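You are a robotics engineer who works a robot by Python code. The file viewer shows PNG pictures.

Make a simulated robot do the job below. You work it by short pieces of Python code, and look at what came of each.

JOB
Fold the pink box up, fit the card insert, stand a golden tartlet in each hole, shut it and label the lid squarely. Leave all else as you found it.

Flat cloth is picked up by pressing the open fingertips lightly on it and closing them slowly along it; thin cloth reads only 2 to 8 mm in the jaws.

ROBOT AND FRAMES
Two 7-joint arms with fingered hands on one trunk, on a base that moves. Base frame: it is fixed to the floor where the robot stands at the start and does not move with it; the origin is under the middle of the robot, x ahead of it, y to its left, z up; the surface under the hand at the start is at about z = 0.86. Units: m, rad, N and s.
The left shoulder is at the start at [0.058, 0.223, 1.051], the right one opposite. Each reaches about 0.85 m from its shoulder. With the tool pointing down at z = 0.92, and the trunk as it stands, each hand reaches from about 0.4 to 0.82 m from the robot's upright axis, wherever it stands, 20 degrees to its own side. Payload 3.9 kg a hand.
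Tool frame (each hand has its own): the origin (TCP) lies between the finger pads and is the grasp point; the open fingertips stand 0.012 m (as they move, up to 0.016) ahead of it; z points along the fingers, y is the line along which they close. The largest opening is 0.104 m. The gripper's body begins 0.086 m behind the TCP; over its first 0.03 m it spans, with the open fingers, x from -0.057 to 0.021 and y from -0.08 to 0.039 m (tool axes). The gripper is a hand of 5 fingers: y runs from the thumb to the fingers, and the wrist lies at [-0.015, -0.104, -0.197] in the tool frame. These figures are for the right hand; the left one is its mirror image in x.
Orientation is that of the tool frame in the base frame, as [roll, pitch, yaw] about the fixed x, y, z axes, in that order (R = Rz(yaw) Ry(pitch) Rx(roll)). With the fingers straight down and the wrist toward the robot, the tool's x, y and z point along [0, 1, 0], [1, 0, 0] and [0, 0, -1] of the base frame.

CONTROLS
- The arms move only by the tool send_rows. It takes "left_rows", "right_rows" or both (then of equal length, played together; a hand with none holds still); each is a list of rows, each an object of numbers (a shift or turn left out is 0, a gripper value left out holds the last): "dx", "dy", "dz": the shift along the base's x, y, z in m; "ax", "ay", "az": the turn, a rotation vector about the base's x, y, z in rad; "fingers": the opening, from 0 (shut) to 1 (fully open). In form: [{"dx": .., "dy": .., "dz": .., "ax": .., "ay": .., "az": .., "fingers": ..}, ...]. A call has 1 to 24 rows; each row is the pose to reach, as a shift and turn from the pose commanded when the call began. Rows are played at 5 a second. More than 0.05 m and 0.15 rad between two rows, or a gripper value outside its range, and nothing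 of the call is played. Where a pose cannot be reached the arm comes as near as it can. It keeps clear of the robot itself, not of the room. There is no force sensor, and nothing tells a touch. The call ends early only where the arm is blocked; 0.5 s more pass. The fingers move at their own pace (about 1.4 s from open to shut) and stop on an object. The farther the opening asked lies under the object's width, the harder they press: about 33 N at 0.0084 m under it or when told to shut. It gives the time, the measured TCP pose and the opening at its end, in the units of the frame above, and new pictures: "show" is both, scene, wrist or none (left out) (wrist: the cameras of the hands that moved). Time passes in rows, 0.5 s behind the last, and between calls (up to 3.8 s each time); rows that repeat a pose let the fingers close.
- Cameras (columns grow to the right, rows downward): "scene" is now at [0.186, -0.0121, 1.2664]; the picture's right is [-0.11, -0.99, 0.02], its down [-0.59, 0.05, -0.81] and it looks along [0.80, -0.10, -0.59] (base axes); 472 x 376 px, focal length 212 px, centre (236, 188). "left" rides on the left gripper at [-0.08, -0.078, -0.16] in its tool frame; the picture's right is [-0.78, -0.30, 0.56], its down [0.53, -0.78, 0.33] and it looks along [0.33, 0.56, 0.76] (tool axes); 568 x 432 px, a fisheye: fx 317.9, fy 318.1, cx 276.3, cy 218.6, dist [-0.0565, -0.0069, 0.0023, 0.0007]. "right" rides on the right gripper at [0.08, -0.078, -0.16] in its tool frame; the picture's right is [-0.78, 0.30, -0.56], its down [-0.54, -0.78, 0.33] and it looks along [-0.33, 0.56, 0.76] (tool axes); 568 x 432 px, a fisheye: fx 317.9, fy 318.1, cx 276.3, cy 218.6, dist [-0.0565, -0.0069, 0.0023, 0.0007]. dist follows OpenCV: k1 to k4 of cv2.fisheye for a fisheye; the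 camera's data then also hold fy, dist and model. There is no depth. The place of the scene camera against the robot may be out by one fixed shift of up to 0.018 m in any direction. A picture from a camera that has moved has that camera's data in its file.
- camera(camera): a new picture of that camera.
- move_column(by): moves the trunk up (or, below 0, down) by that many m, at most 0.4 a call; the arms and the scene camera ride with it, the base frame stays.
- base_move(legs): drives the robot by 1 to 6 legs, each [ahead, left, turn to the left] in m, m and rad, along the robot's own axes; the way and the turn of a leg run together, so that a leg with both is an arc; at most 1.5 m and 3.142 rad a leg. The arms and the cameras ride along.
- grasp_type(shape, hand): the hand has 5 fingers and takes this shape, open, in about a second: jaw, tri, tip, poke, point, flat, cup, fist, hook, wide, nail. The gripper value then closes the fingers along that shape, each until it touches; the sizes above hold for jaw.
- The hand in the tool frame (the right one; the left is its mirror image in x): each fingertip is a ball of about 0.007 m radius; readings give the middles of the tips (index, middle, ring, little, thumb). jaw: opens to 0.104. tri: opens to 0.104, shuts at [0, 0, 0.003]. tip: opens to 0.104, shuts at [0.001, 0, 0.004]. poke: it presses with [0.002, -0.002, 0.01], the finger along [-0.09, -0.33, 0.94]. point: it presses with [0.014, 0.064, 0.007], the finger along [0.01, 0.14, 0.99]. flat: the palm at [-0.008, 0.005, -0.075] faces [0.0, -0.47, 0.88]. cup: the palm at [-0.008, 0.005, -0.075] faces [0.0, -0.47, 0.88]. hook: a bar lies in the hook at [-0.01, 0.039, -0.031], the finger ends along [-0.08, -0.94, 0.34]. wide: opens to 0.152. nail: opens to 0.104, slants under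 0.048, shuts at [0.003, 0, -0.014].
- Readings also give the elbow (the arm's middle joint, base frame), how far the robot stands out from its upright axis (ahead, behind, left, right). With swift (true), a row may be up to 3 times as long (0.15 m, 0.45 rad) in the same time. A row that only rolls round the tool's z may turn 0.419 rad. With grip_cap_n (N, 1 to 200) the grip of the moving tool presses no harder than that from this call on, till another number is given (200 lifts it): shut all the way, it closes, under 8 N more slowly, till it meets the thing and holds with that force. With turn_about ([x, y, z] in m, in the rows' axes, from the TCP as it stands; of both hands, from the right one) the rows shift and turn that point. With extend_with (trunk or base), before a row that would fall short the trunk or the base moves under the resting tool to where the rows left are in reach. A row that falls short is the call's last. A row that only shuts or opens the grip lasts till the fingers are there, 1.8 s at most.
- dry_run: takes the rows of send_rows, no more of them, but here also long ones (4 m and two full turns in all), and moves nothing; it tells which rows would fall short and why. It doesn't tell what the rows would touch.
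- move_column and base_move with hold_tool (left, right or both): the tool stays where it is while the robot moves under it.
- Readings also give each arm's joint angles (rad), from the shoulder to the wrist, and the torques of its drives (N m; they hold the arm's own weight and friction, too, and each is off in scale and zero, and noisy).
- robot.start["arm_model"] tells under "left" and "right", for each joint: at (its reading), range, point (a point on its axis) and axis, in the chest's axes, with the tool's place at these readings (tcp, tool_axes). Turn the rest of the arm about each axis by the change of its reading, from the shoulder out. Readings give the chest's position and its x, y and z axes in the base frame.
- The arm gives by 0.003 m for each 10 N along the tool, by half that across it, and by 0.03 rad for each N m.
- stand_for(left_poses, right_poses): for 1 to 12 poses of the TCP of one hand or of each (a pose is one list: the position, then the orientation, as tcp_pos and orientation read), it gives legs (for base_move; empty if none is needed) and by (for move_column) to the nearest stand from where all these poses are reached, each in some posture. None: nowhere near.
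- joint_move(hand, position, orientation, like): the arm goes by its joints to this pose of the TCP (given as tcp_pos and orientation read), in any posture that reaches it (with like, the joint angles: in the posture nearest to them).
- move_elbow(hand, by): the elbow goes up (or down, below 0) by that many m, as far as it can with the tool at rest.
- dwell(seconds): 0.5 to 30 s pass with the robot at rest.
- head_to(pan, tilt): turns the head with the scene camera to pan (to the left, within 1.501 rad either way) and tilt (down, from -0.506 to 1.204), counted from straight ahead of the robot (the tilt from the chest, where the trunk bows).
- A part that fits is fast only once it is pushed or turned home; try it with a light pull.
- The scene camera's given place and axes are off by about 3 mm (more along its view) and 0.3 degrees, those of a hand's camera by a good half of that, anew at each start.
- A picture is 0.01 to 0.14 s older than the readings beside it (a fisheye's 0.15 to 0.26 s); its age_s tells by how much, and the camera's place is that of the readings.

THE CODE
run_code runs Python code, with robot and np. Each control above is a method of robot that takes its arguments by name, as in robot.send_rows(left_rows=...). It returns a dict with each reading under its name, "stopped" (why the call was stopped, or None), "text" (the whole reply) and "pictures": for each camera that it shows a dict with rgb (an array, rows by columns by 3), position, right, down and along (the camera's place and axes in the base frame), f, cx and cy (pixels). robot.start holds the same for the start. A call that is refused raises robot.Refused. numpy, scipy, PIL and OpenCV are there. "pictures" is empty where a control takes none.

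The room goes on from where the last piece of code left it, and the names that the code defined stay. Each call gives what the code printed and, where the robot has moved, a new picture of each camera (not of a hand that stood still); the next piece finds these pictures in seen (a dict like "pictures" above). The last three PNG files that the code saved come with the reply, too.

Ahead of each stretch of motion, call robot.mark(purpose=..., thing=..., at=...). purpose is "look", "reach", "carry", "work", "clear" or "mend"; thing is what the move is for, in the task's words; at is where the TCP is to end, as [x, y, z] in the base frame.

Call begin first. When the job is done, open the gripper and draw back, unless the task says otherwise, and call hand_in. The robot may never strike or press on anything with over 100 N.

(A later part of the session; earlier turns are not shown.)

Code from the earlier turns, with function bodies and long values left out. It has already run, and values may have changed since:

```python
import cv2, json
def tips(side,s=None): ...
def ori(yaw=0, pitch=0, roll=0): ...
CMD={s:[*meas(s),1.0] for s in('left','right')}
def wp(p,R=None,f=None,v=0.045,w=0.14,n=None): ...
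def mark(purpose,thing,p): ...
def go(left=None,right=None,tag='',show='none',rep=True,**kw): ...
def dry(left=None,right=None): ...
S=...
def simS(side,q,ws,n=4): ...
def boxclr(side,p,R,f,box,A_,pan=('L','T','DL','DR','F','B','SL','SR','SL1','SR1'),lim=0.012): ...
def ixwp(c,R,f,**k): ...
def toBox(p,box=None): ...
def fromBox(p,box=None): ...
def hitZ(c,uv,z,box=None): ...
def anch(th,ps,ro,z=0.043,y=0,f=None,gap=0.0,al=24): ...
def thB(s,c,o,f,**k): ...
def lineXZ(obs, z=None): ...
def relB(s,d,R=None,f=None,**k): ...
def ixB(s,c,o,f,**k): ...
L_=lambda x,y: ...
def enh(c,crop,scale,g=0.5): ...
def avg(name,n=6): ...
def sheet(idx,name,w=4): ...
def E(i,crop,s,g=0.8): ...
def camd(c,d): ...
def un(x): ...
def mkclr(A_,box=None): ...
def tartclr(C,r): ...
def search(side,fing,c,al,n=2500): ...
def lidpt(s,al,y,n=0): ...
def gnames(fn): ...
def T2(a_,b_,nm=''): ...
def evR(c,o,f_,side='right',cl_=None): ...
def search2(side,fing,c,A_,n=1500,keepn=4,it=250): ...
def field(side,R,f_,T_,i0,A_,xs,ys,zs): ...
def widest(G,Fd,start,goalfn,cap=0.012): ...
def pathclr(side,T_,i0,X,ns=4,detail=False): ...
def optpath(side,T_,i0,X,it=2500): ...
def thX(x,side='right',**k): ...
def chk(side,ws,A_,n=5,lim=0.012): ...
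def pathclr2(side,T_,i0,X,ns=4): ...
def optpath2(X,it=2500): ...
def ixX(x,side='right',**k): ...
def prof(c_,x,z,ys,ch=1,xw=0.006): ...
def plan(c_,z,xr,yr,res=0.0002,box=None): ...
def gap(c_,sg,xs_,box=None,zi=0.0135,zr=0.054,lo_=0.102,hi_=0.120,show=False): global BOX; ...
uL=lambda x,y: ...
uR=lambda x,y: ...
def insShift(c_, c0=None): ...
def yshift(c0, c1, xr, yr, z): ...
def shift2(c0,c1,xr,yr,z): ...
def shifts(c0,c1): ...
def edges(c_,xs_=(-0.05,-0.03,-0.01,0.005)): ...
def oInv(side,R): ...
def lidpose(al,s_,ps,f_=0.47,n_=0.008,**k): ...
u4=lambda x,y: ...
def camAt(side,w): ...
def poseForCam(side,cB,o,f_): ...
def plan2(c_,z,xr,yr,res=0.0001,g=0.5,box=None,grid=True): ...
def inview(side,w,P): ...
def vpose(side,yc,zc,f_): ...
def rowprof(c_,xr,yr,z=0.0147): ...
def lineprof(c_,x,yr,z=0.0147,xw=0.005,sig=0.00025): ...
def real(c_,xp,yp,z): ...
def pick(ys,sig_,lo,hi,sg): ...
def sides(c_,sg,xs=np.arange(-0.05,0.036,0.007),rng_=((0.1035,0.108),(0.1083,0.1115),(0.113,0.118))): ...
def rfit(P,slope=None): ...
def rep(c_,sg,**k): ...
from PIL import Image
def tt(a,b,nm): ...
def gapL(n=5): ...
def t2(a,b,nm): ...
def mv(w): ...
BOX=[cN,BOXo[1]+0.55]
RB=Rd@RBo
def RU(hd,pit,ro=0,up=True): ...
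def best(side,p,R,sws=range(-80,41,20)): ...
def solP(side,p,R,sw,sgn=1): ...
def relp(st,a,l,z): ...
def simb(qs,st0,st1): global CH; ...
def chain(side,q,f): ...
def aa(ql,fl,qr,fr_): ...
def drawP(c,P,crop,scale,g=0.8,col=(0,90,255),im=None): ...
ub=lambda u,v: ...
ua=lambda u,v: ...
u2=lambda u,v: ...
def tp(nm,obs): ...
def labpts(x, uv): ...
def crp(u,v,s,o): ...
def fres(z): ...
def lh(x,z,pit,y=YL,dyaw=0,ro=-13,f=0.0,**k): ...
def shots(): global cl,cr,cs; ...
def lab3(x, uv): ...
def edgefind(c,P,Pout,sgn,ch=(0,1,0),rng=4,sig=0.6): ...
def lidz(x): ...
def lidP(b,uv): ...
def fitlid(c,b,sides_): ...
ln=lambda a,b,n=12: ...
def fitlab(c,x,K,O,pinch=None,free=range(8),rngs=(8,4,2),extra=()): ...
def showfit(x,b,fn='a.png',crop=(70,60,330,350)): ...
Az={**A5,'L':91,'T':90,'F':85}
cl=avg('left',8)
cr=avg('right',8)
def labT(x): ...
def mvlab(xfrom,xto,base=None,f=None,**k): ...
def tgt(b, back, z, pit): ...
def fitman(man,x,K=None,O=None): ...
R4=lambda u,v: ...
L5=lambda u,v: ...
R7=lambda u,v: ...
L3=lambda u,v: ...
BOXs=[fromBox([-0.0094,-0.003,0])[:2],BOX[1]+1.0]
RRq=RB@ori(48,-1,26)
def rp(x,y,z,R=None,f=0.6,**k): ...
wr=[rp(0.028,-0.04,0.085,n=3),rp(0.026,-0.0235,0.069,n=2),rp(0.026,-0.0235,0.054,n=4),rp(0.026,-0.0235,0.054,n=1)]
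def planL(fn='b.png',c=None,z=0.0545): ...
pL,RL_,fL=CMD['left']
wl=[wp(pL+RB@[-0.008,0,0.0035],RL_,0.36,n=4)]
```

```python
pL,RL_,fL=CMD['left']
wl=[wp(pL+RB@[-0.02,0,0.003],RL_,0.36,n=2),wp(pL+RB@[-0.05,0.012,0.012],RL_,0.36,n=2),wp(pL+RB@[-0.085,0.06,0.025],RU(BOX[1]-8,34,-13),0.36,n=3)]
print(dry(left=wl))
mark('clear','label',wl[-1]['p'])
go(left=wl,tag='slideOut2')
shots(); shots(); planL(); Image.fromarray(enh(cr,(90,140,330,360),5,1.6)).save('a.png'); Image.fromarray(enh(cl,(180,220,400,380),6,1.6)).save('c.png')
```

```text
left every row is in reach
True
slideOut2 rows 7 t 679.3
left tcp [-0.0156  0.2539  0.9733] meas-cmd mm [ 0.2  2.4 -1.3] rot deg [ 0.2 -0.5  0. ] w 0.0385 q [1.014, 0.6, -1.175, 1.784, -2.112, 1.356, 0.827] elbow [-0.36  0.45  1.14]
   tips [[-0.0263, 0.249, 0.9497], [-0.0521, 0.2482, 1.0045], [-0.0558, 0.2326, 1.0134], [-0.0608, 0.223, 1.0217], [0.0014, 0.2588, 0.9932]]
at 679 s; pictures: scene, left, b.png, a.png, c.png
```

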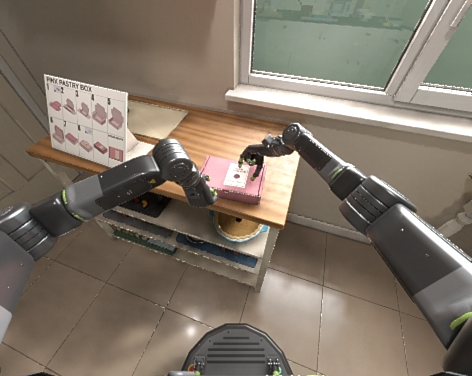

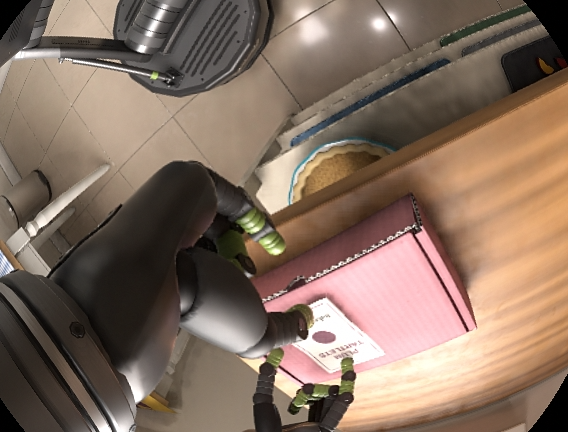

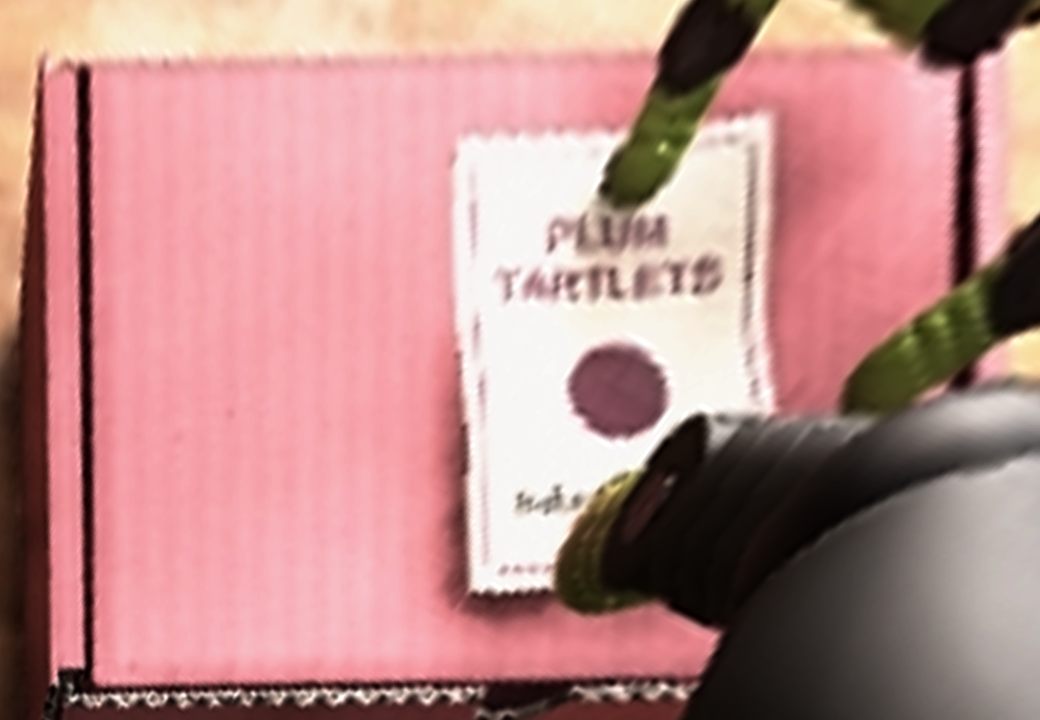

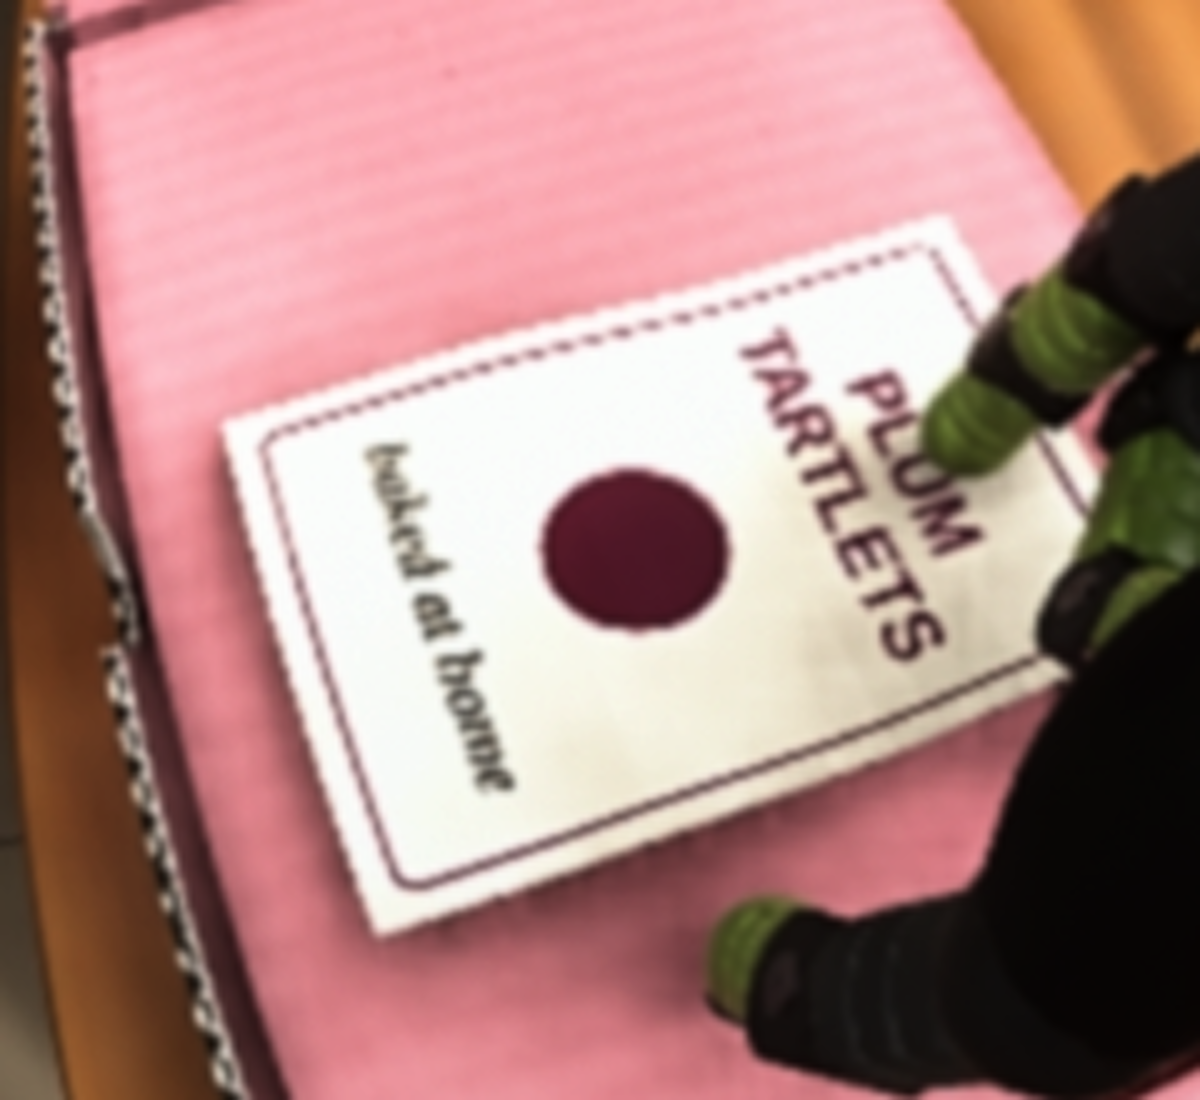

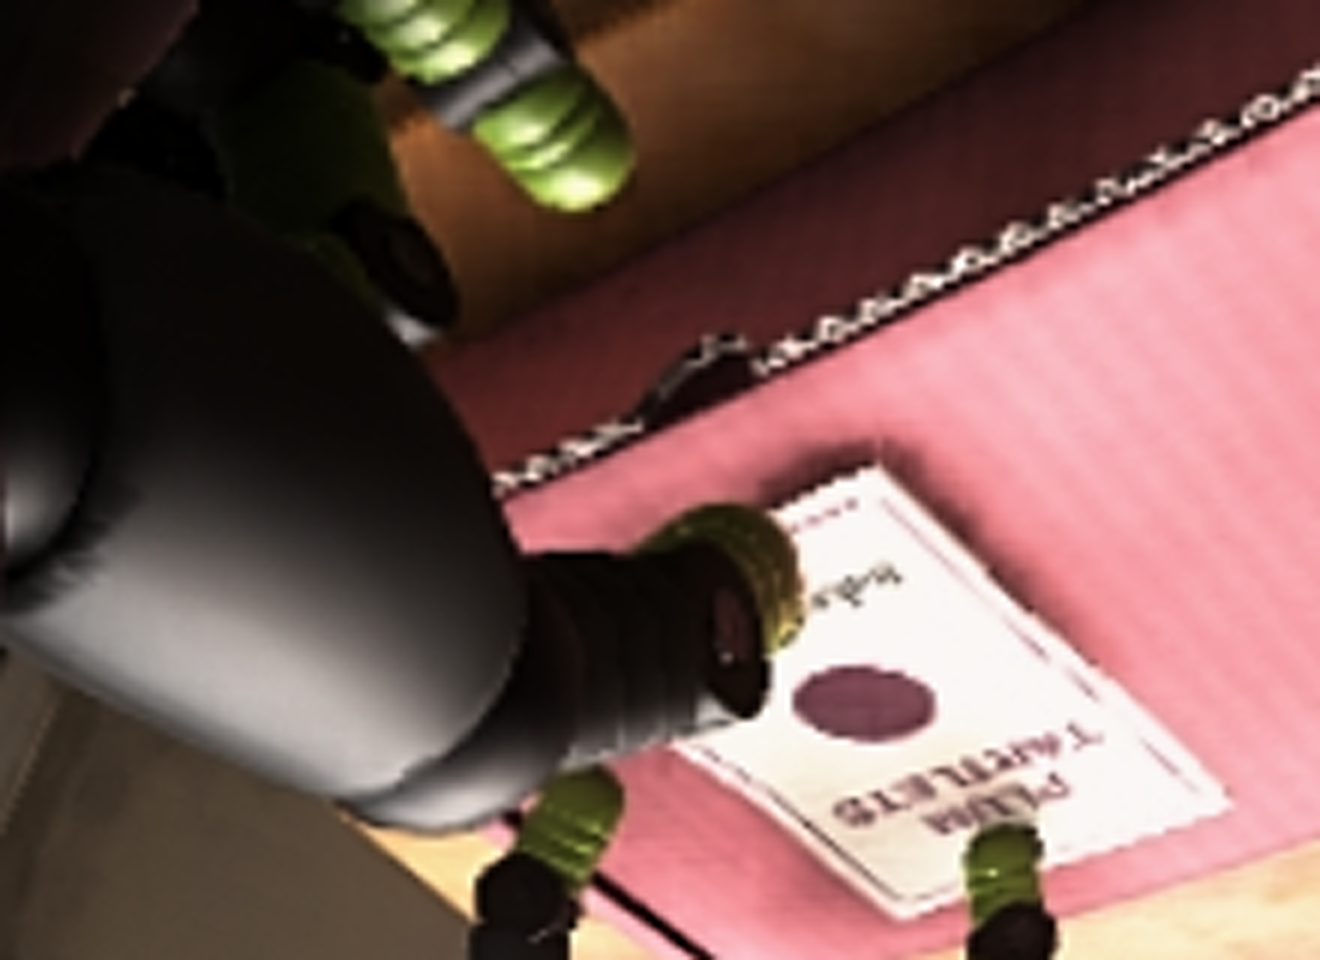

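```python
wr=[rp(0.024,-0.0235,0.074,n=2),rp(-0.012,-0.0245,0.074,n=2)]
mark('work','label',wr[-1]['p'])
go(right=wr,tag='toMid')
shots(); shots(); planL(); Image.fromarray(enh(cr,(130,120,370,340),5,1.6)).save('a.png'); Image.fromarray(enh(cl,(270,280,400,385),9,1.6)).save('c.png')
```

```text
toMid rows 4 t 681.4
right tcp [0.0965 0.1673 0.9377] meas-cmd mm [ 1.6 -0.6 -1.7] rot deg [-0.1  0.6  0.2] w 0.0628 q [1.072, 0.323, -1.096, 0.977, 1.51, -0.935, -0.058] elbow [-0.09 -0.2   1.13]
   tips [[0.1182, 0.1999, 0.9336], [0.1175, 0.1466, 0.9766], [0.1304, 0.1346, 0.9756], [0.1408, 0.126, 0.9767], [0.0722, 0.1364, 0.9361]]
at 681 s; pictures: scene, right, b.png, a.png, c.png
```

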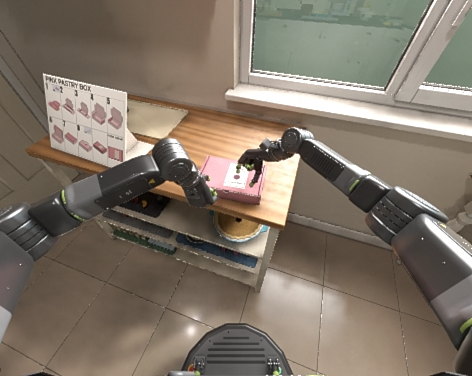

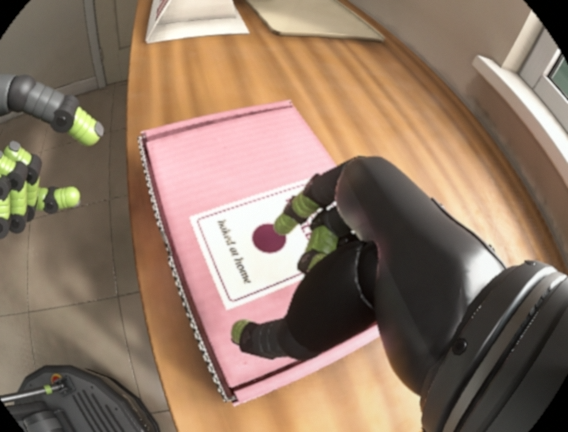

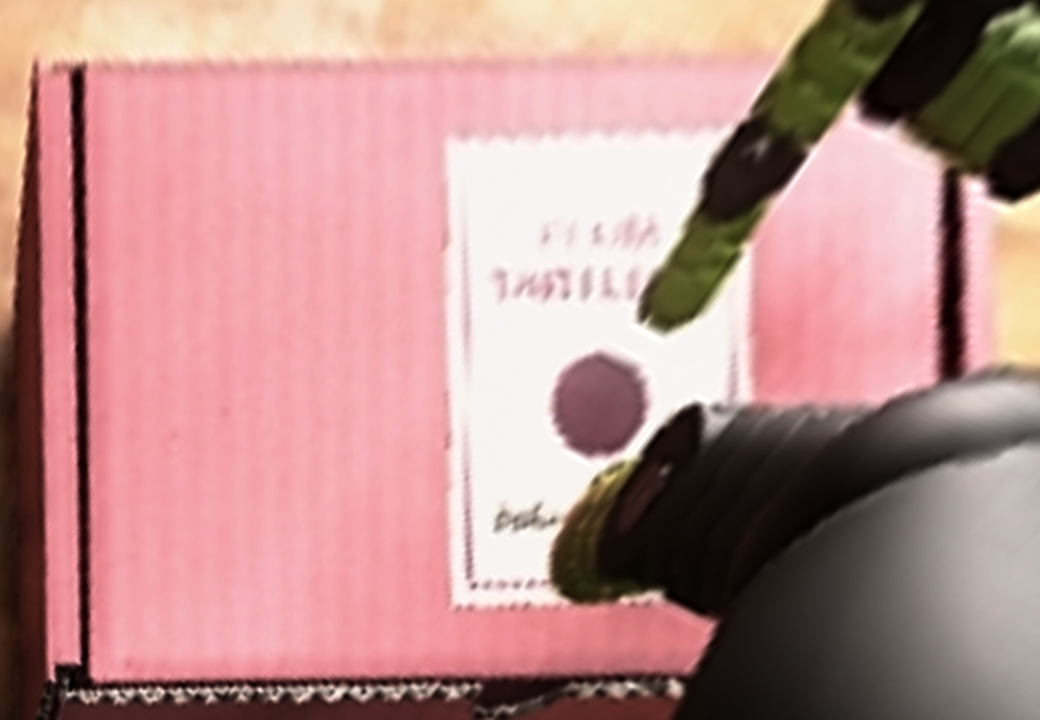

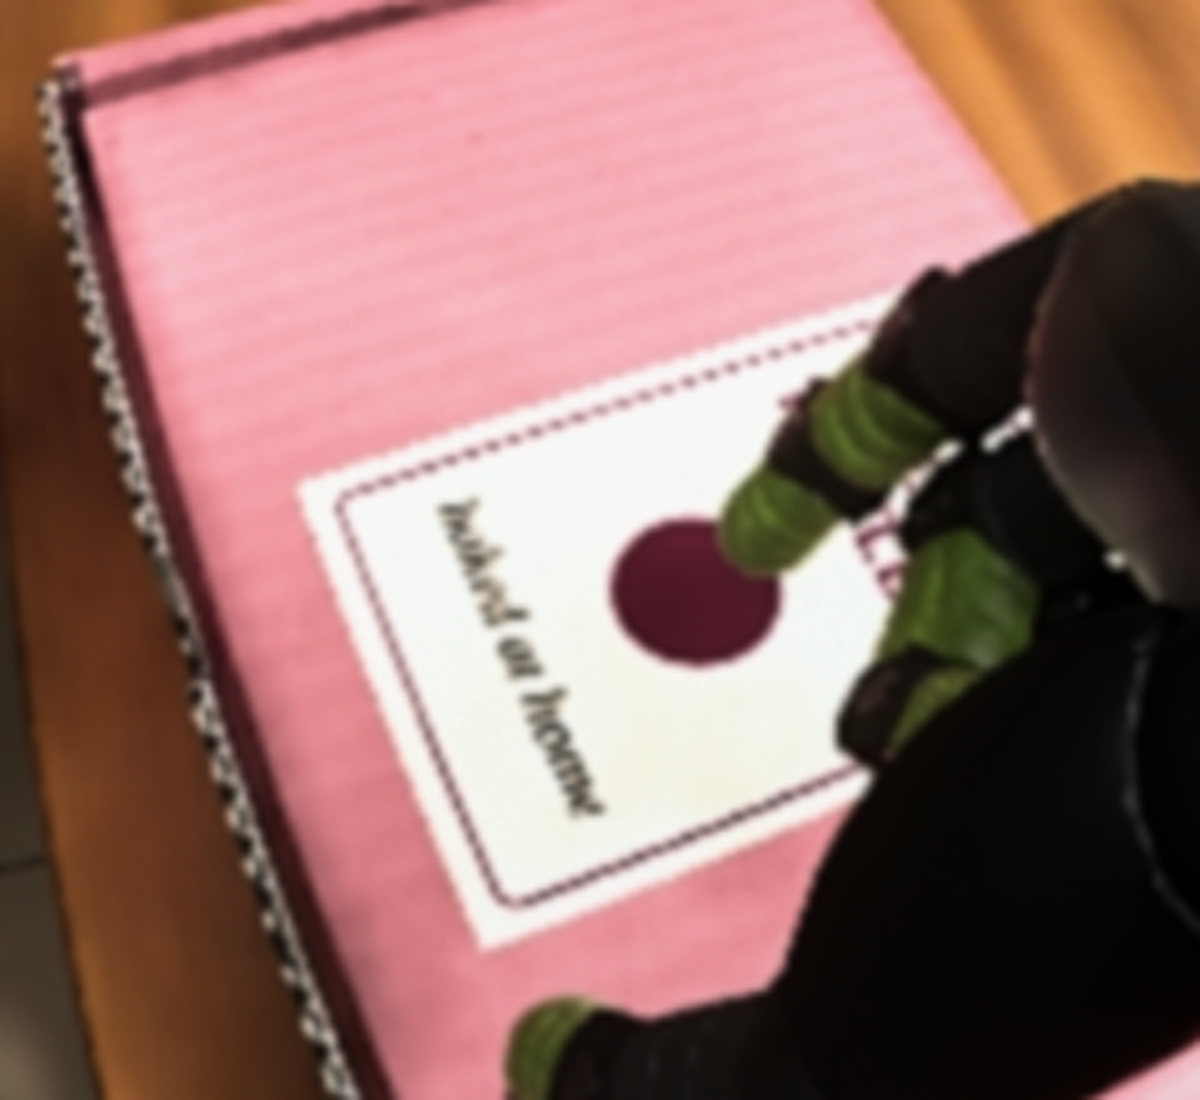

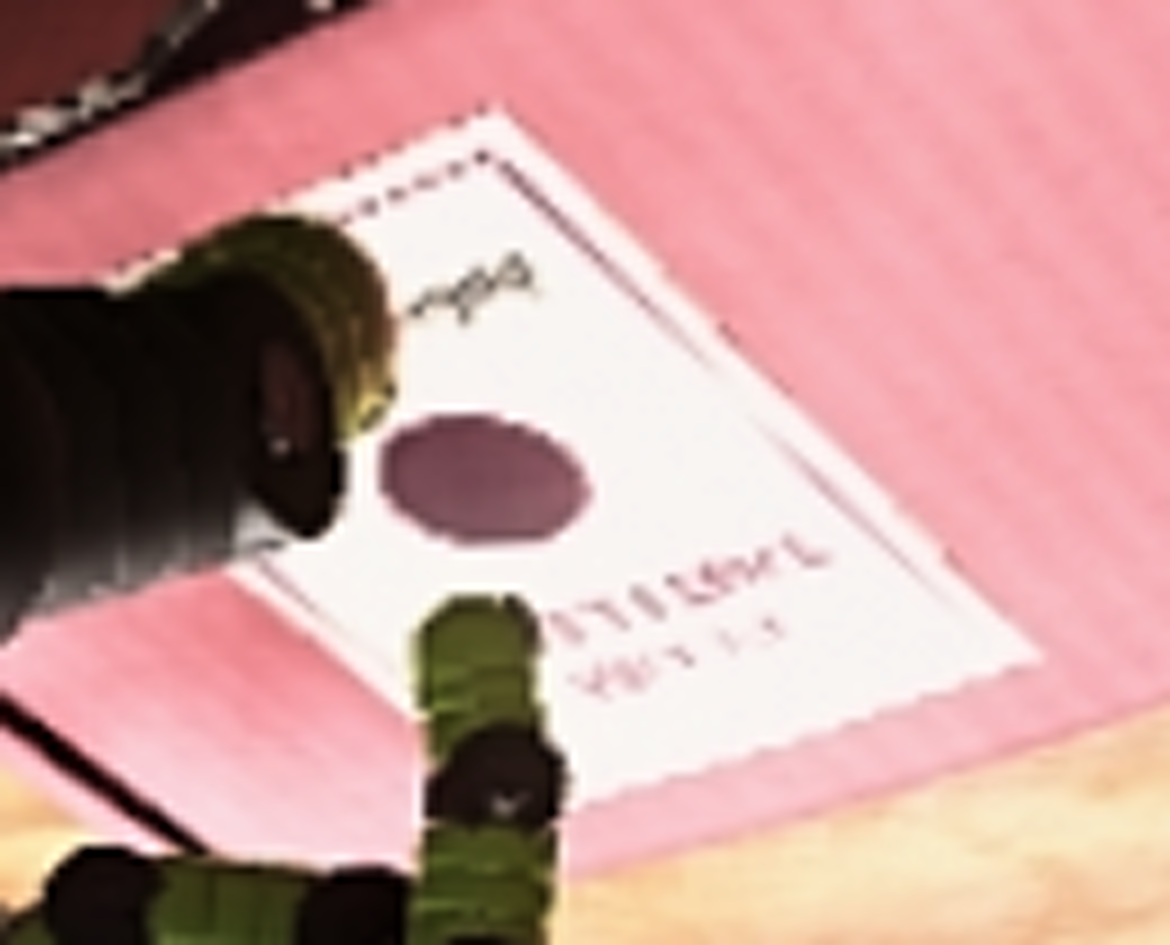

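```python
RRs=RB@ori(46,-8,22)
wr=[rp(-0.012,-0.0245,0.066,RRs,n=2),rp(-0.012,-0.0245,0.0555,RRs,n=3),rp(-0.012,-0.0245,0.0555,RRs,n=1),rp(-0.014,-0.0245,0.073,RRs,n=2),rp(-0.049,-0.0255,0.071,RRs,n=2),rp(-0.049,-0.0255,0.054,RRs,n=4),rp(-0.049,-0.0255,0.054,RRs,n=1)]
qL=np.array(S['left_joint angles']); qR=np.array(S['right_joint angles']); o2=simS('right',qR,wr); print(o2,aa(qL,0.36,o2[0],0.6),dry(right=wr))
mark('work','label',wr[-1]['p'])
go(right=wr,tag='pressLabel')
print([toBox(t).round(4) for t in tips('right')[[0,4]]])
shots(); shots(); planL(); Image.fromarray(enh(cr,(170,120,410,340),5,1.6)).save('a.png'); Image.fromarray(enh(cl,(270,280,400,385),9,1.6)).save('c.png')
```

```text
right every row is in reach
(array([ 1.0781,  0.349 , -1.1984,  1.1243,  1.3859, -0.9778,  0.1479]), {}, 0.66, 0.0, -0.95, -23) 0.101 True
pressLabel rows 15 t 684.9
right tcp [0.0621 0.1638 0.9297] meas-cmd mm [ 3.4 -0.7  6. ] rot deg [ 0.9 -0.4 -0.1] w 0.0623 q [1.084, 0.351, -1.189, 1.121, 1.396, -0.972, 0.136] elbow [-0.09 -0.21  1.14]
   tips [[0.0804, 0.1942, 0.9217], [0.0832, 0.1478, 0.9707], [0.0962, 0.1359, 0.9711], [0.1067, 0.1276, 0.9732], [0.038, 0.1327, 0.9316]]
[array([-0.0481, -0.0265,  0.0605]), array([-0.0953, -0.0844,  0.0704])]
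at 685 s; pictures: scene, right, b.png, a.png, c.png
```

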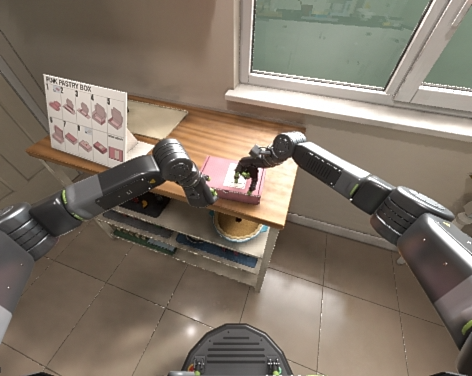

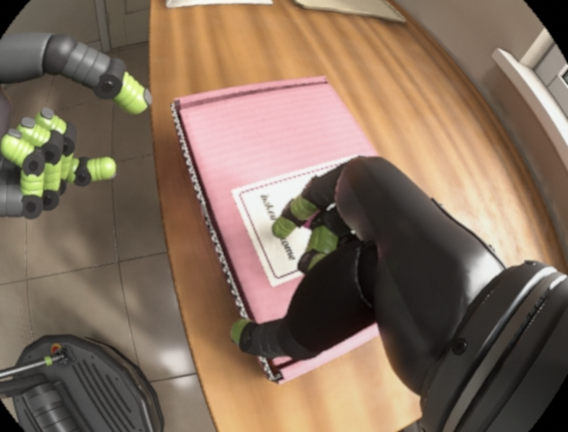

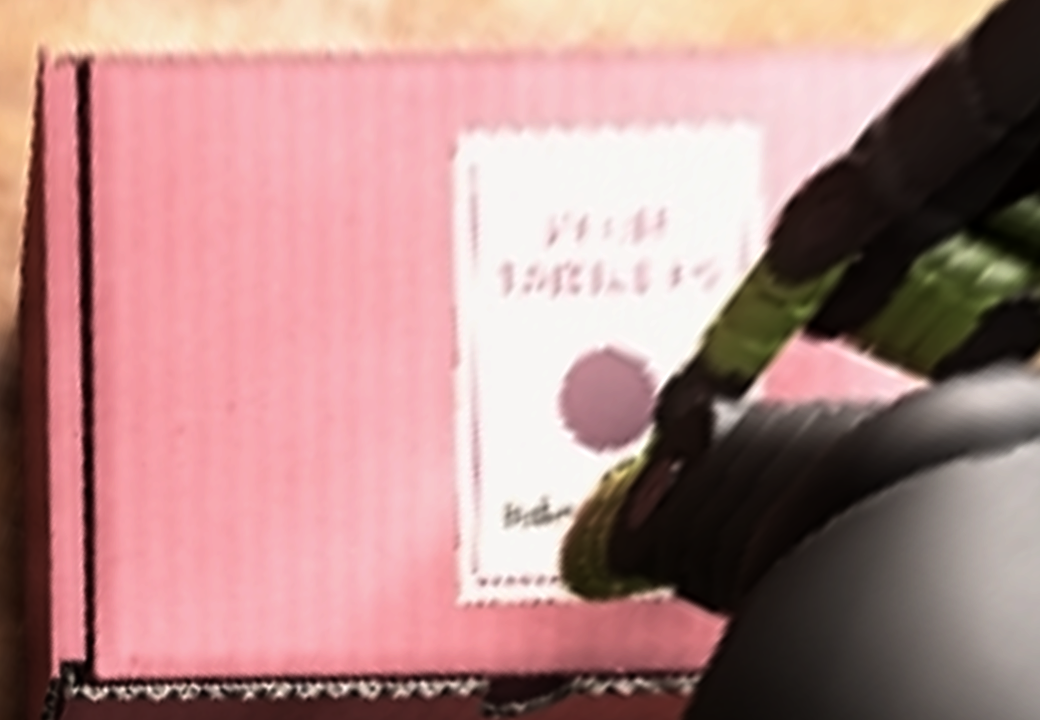

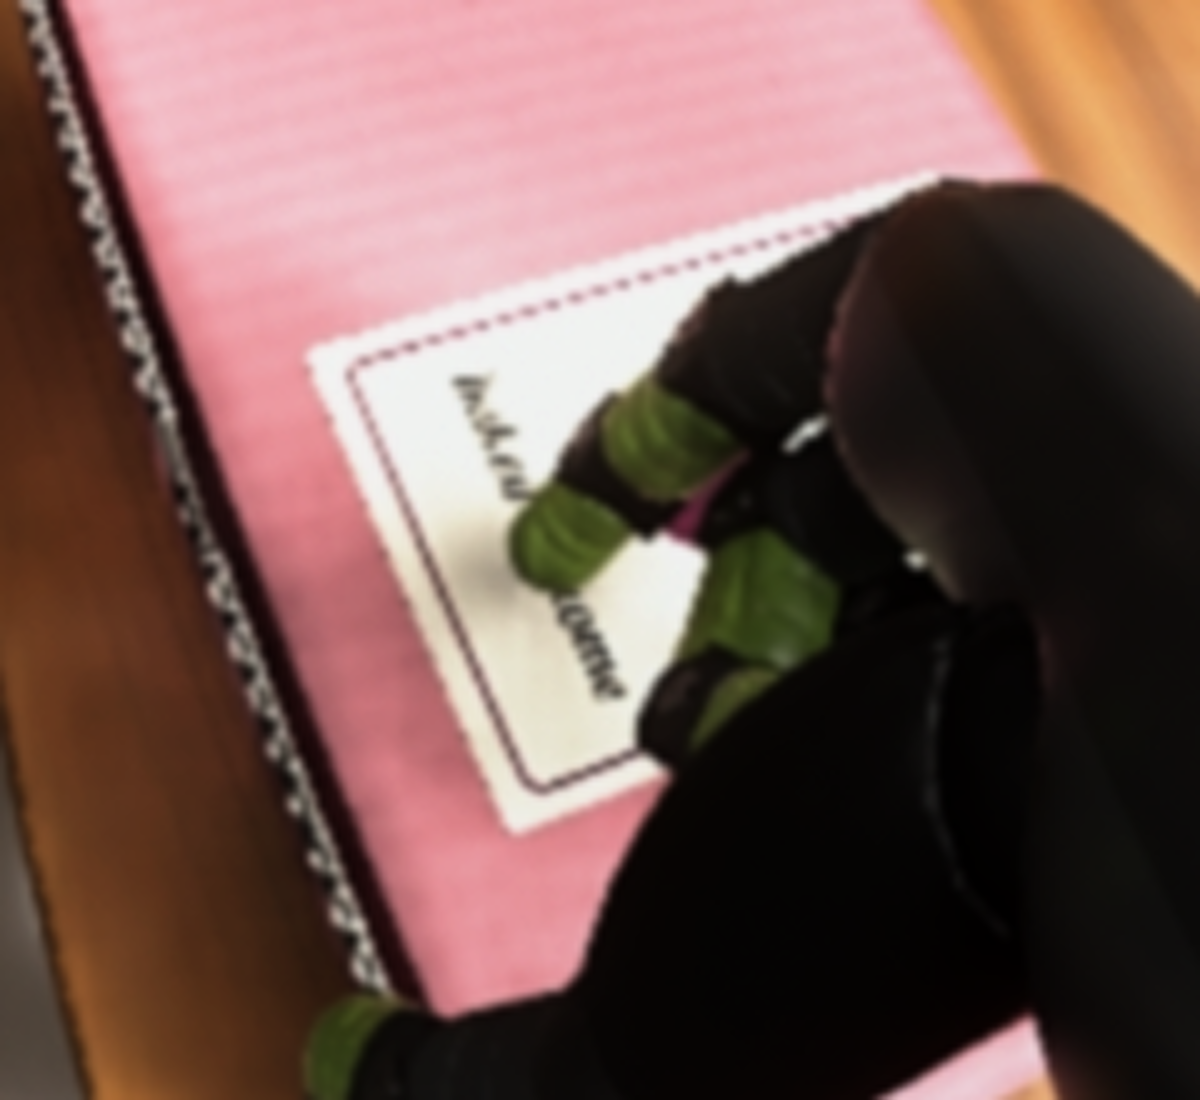

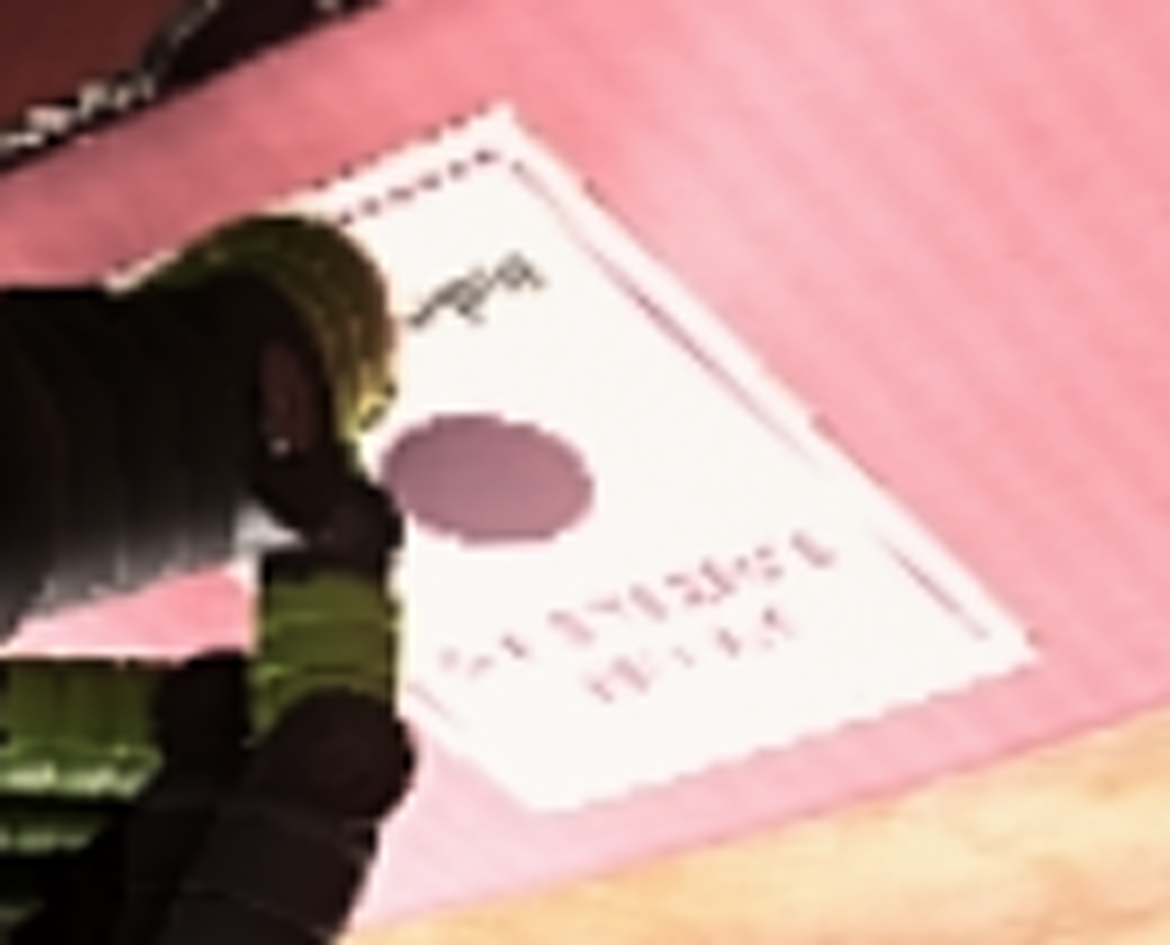

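```python
wr=[rp(-0.046,-0.0255,0.074,RRs,n=2),rp(0.024,-0.0235,0.073,RB@ori(44,-4,22),n=3),rp(0.026,-0.0235,0.0555,RB@ori(44,-4,22),n=4),rp(0.026,-0.0235,0.0555,RB@ori(44,-4,22),n=1)]
print(dry(right=wr))
mark('work','label',wr[-1]['p'])
go(right=wr,tag='pressFar')
print([toBox(t).round(4) for t in tips('right')[[0,4]]])
shots(); shots(); planL(); Image.fromarray(enh(cr,(90,140,330,360),5,1.6)).save('a.png'); Image.fromarray(enh(cl,(270,280,400,385),9,1.6)).save('c.png')
```

```text
right every row is in reach
True
pressFar rows 10 t 687.5
right tcp [0.1355 0.1731 0.929 ] meas-cmd mm [ 4.4 -0.5  6.2] rot deg [ 1.  -0.5  0.2] w 0.0594 q [1.138, 0.192, -1.082, 0.695, 1.478, -0.937, -0.159] elbow [-0.09 -0.15  1.15]
   tips [[0.1559, 0.2025, 0.9241], [0.1539, 0.1539, 0.9699], [0.1662, 0.1413, 0.9703], [0.1761, 0.1323, 0.9724], [0.1097, 0.1433, 0.9283]]
[array([ 0.0278, -0.0244,  0.0629]), array([-0.023 , -0.0796,  0.0671])]
at 687 s; pictures: scene, right, b.png, a.png, c.png
```

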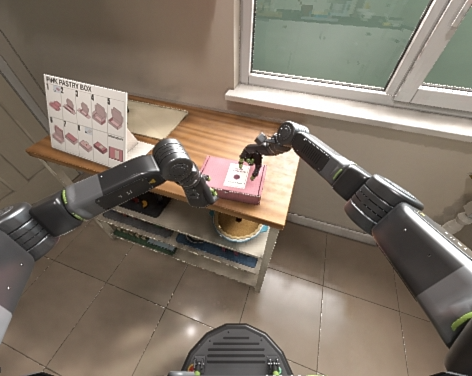

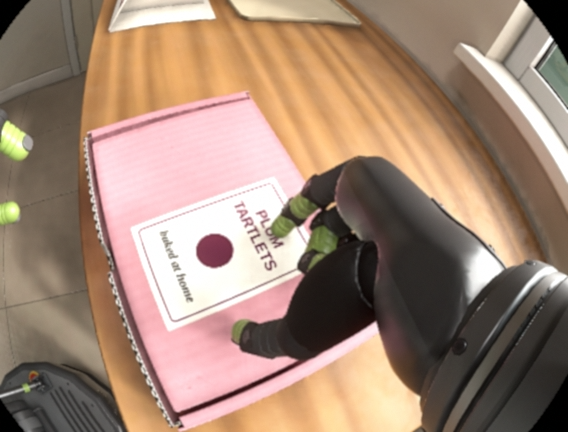

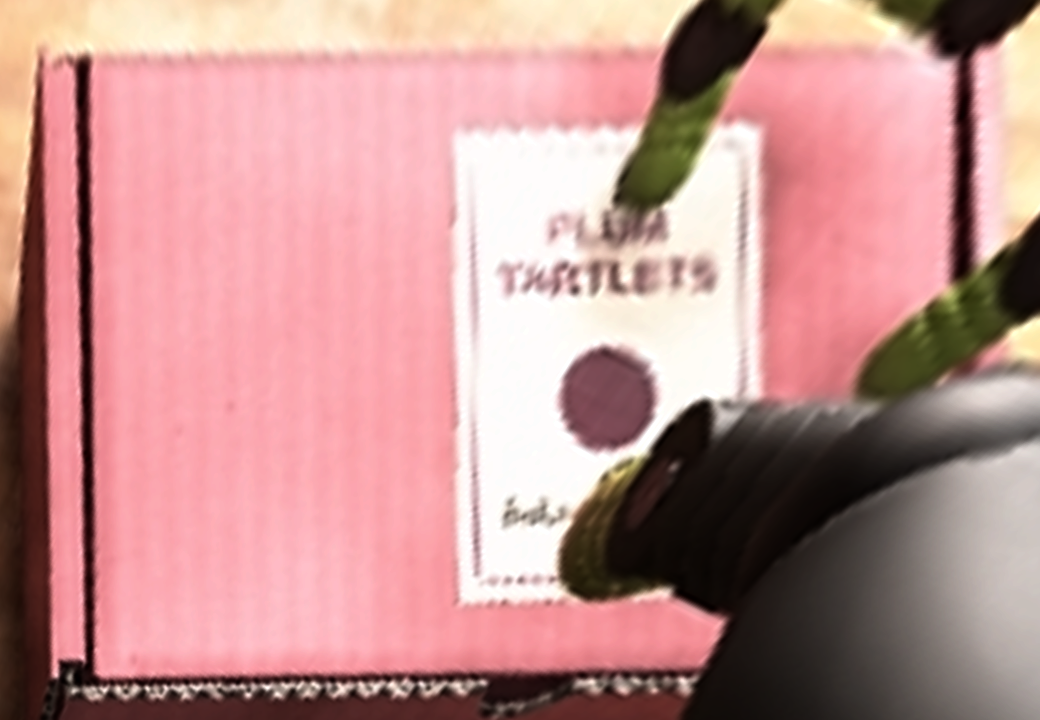

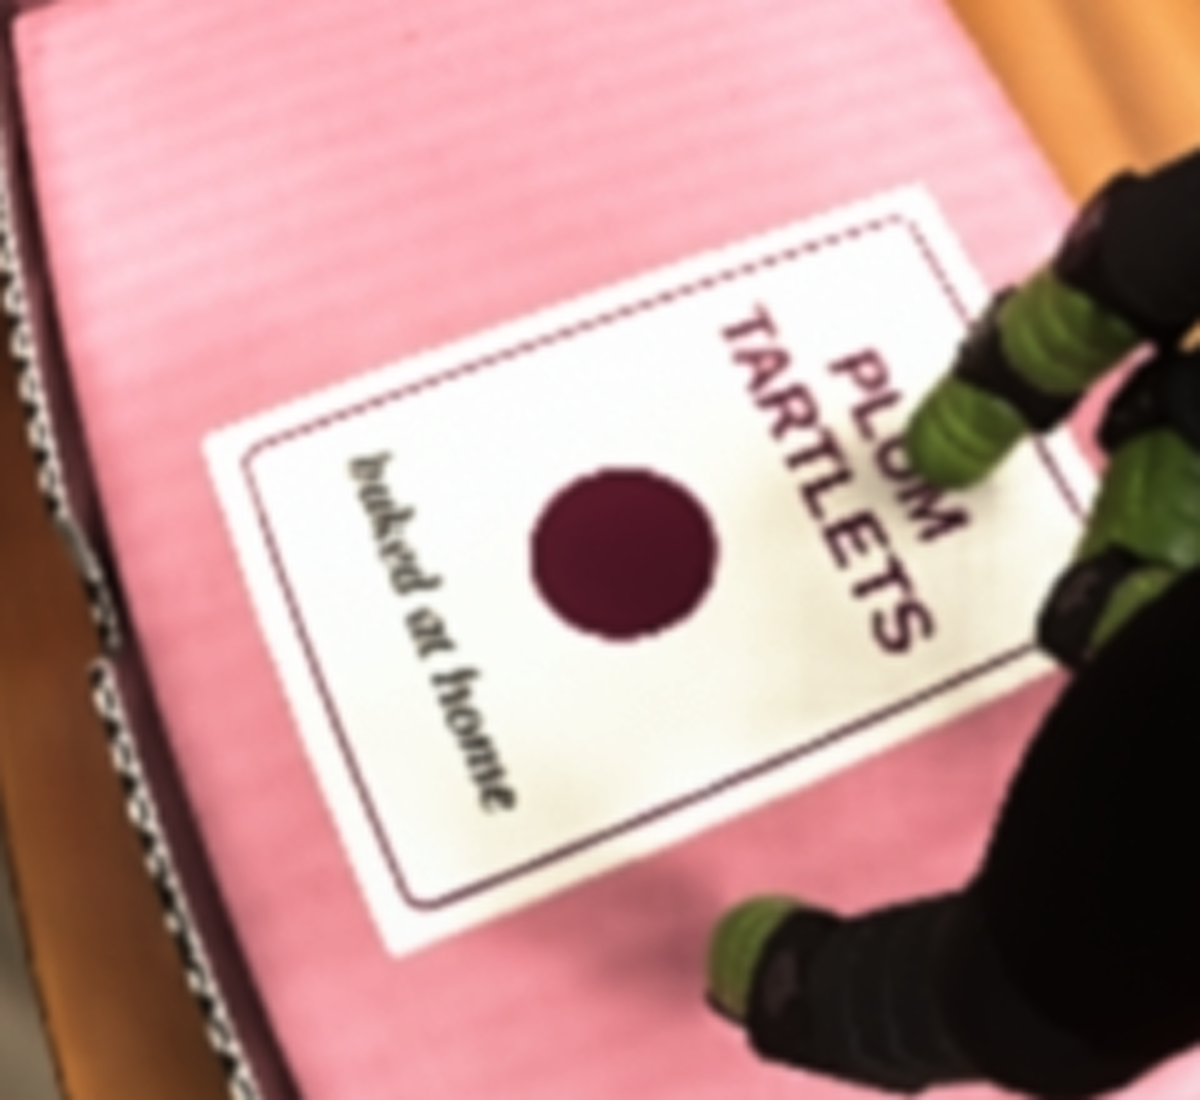

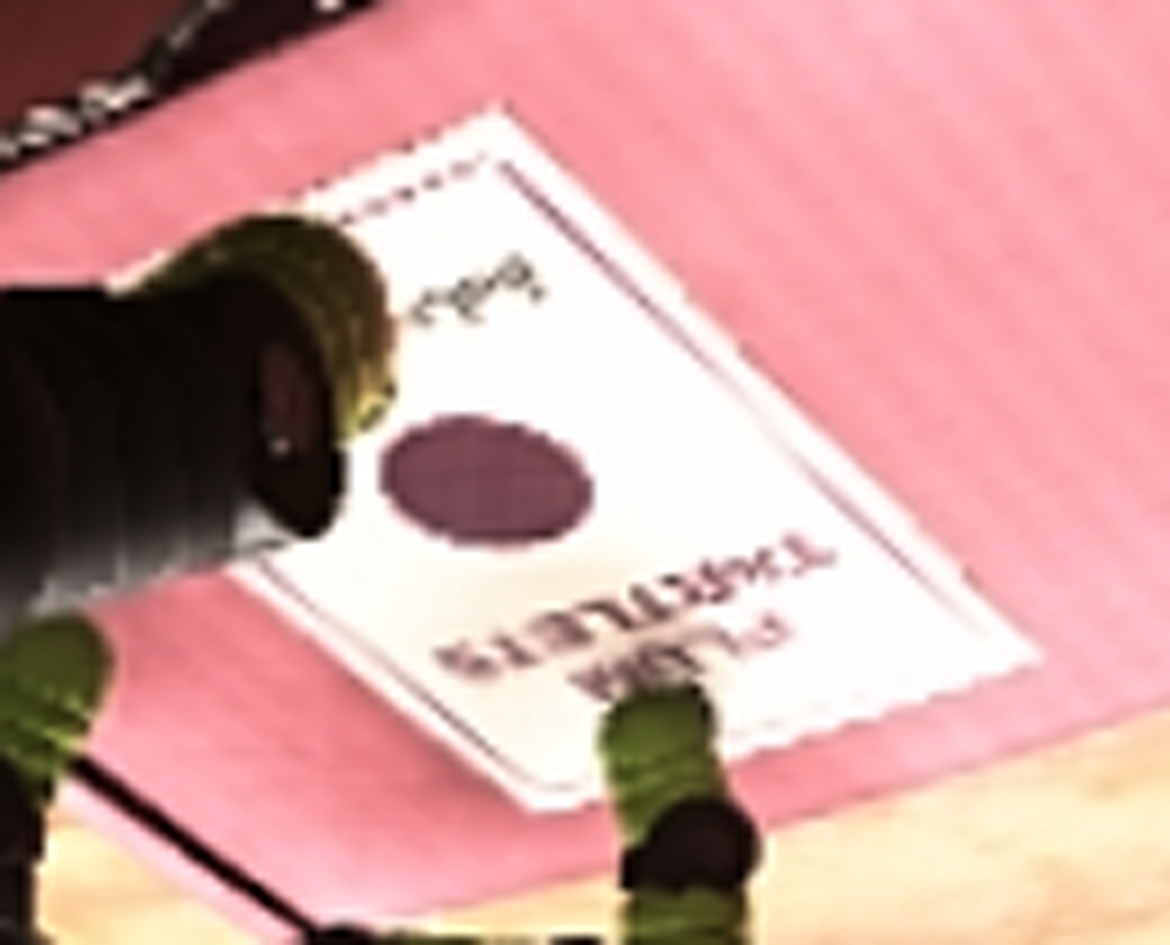

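```python
RLh=RU(BOX[1]-12,50,-13)
def lp(x,y,z,f=0.36,**k): return ixwp(fromBox([x,y,z]),RLh,f,**k)
wl=[lp(-0.075,0.058,0.088,n=3),lp(-0.04,0.056,0.072,n=2),lp(-0.04,0.056,0.052,n=4)]
RRt=RB@ori(44,-6,22)
qL=np.array(S['left_joint angles']); qR=np.array(S['right_joint angles']); o=simS('left',qL,wl); print(o)
o2=simS('right',qR,[rp(-0.05,-0.0255,0.06,RRt)]); print(aa(o[0],0.36,qR,0.6),aa(o[0],0.36,o2[0],0.6),chk('left',wl[:2],Az),dry(left=wl))
print(boxclr('left',lp(-0.04,0.056,0.0595)['p'],RLh,0.36,BOXs,Az))
```

```text
(array([ 1.2421,  0.1166, -1.2136,  0.6879, -1.885 ,  1.4405,  0.2285]), {}, 0.47, 0.0, 1.54, -23)
left every row is in reach
0.073 0.04 {'idx-L': (11.9, 1, 1.0)} True
{'idx-L': -0.7}
at 687 s; pictures: scene
```

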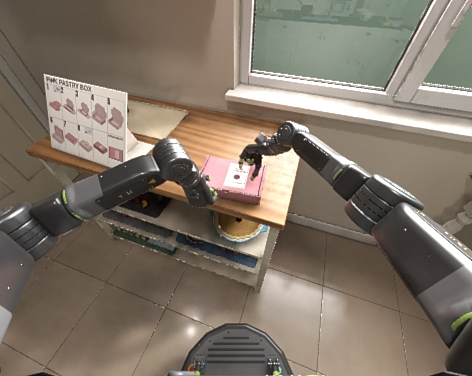

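```python
wl=[lp(-0.075,0.058,0.088,n=3),lp(-0.04,0.056,0.072,n=2),lp(-0.04,0.056,0.053,n=4)]
wr=[rp(0.026,-0.0235,0.0555,RB@ori(44,-4,22),n=6),rp(0.026,-0.0235,0.061,RRt,n=3)]
mark('reach','lid of the pink box',wl[-1]['p'])
go(left=wl,right=wr,tag='holdLid3')
shots(); cA=cl; planL('a.png'); tA=toBox(tips('right')[0]); print(tA,toBox(tips('left')[0]))
wr=[rp(0.016,-0.0238,0.0608,RRt,n=4)]
mark('work','label',wr[-1]['p'])
go(right=wr,tag='rub1')
shots(); cB=cl; planL('b.png'); print(toBox(tips('right')[0]),toBox(tips('left')[0]))
d=np.abs(cA['rgb'].astype(float)/cA['rgb'].mean()-cB['rgb'].astype(float)/cB['rgb'].mean()).mean(2)
Image.fromarray(cv2.resize(np.clip(d*500,0,255).astype(np.uint8),None,fx=2,fy=2)).save('c.png')
```

```text
holdLid3 rows 9 t 690.0
left tcp [0.0985 0.281  0.9357] meas-cmd mm [0.1 0.4 2.7] rot deg [ 0.4 -0.1 -0.3] w 0.0358 q [1.239, 0.145, -1.215, 0.752, -1.89, 1.454, 0.257] elbow [-0.24  0.34  1.18]
   tips [[0.084, 0.2788, 0.9198], [0.0719, 0.2766, 0.9758], [0.0697, 0.2609, 0.985], [0.0665, 0.2513, 0.9942], [0.1208, 0.284, 0.9501]]
right tcp [0.1341 0.1714 0.9321] meas-cmd mm [ 2.4 -2.   2.6] rot deg [ 0.6 -0.1  0.2] w 0.0687 q [1.166, 0.161, -1.082, 0.63, 1.487, -0.988, -0.182] elbow [-0.09 -0.14  1.15]
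   tips [[0.1601, 0.2053, 0.9237], [0.1538, 0.1538, 0.9731], [0.1663, 0.1414, 0.9735], [0.1764, 0.1326, 0.9756], [0.1087, 0.1414, 0.933]]
[ 0.0323 -0.022   0.0625] [-0.0375  0.0575  0.0586]
rub1 rows 4 t 691.6
right tcp [0.1248 0.1698 0.9309] meas-cmd mm [ 3.  -2.5  1.6] rot deg [0.4 0.  0.2] w 0.0625 q [1.141, 0.204, -1.098, 0.742, 1.457, -0.983, -0.105] elbow [-0.09 -0.15  1.15]
   tips [[0.1462, 0.1989, 0.9238], [0.1446, 0.1523, 0.9719], [0.157, 0.1399, 0.9723], [0.1672, 0.1311, 0.9744], [0.0994, 0.1397, 0.932]]
[ 0.0179 -0.0273  0.0626] [-0.0366  0.0576  0.0604]
at 692 s; pictures: scene, right, left, a.png, b.png, c.png
```

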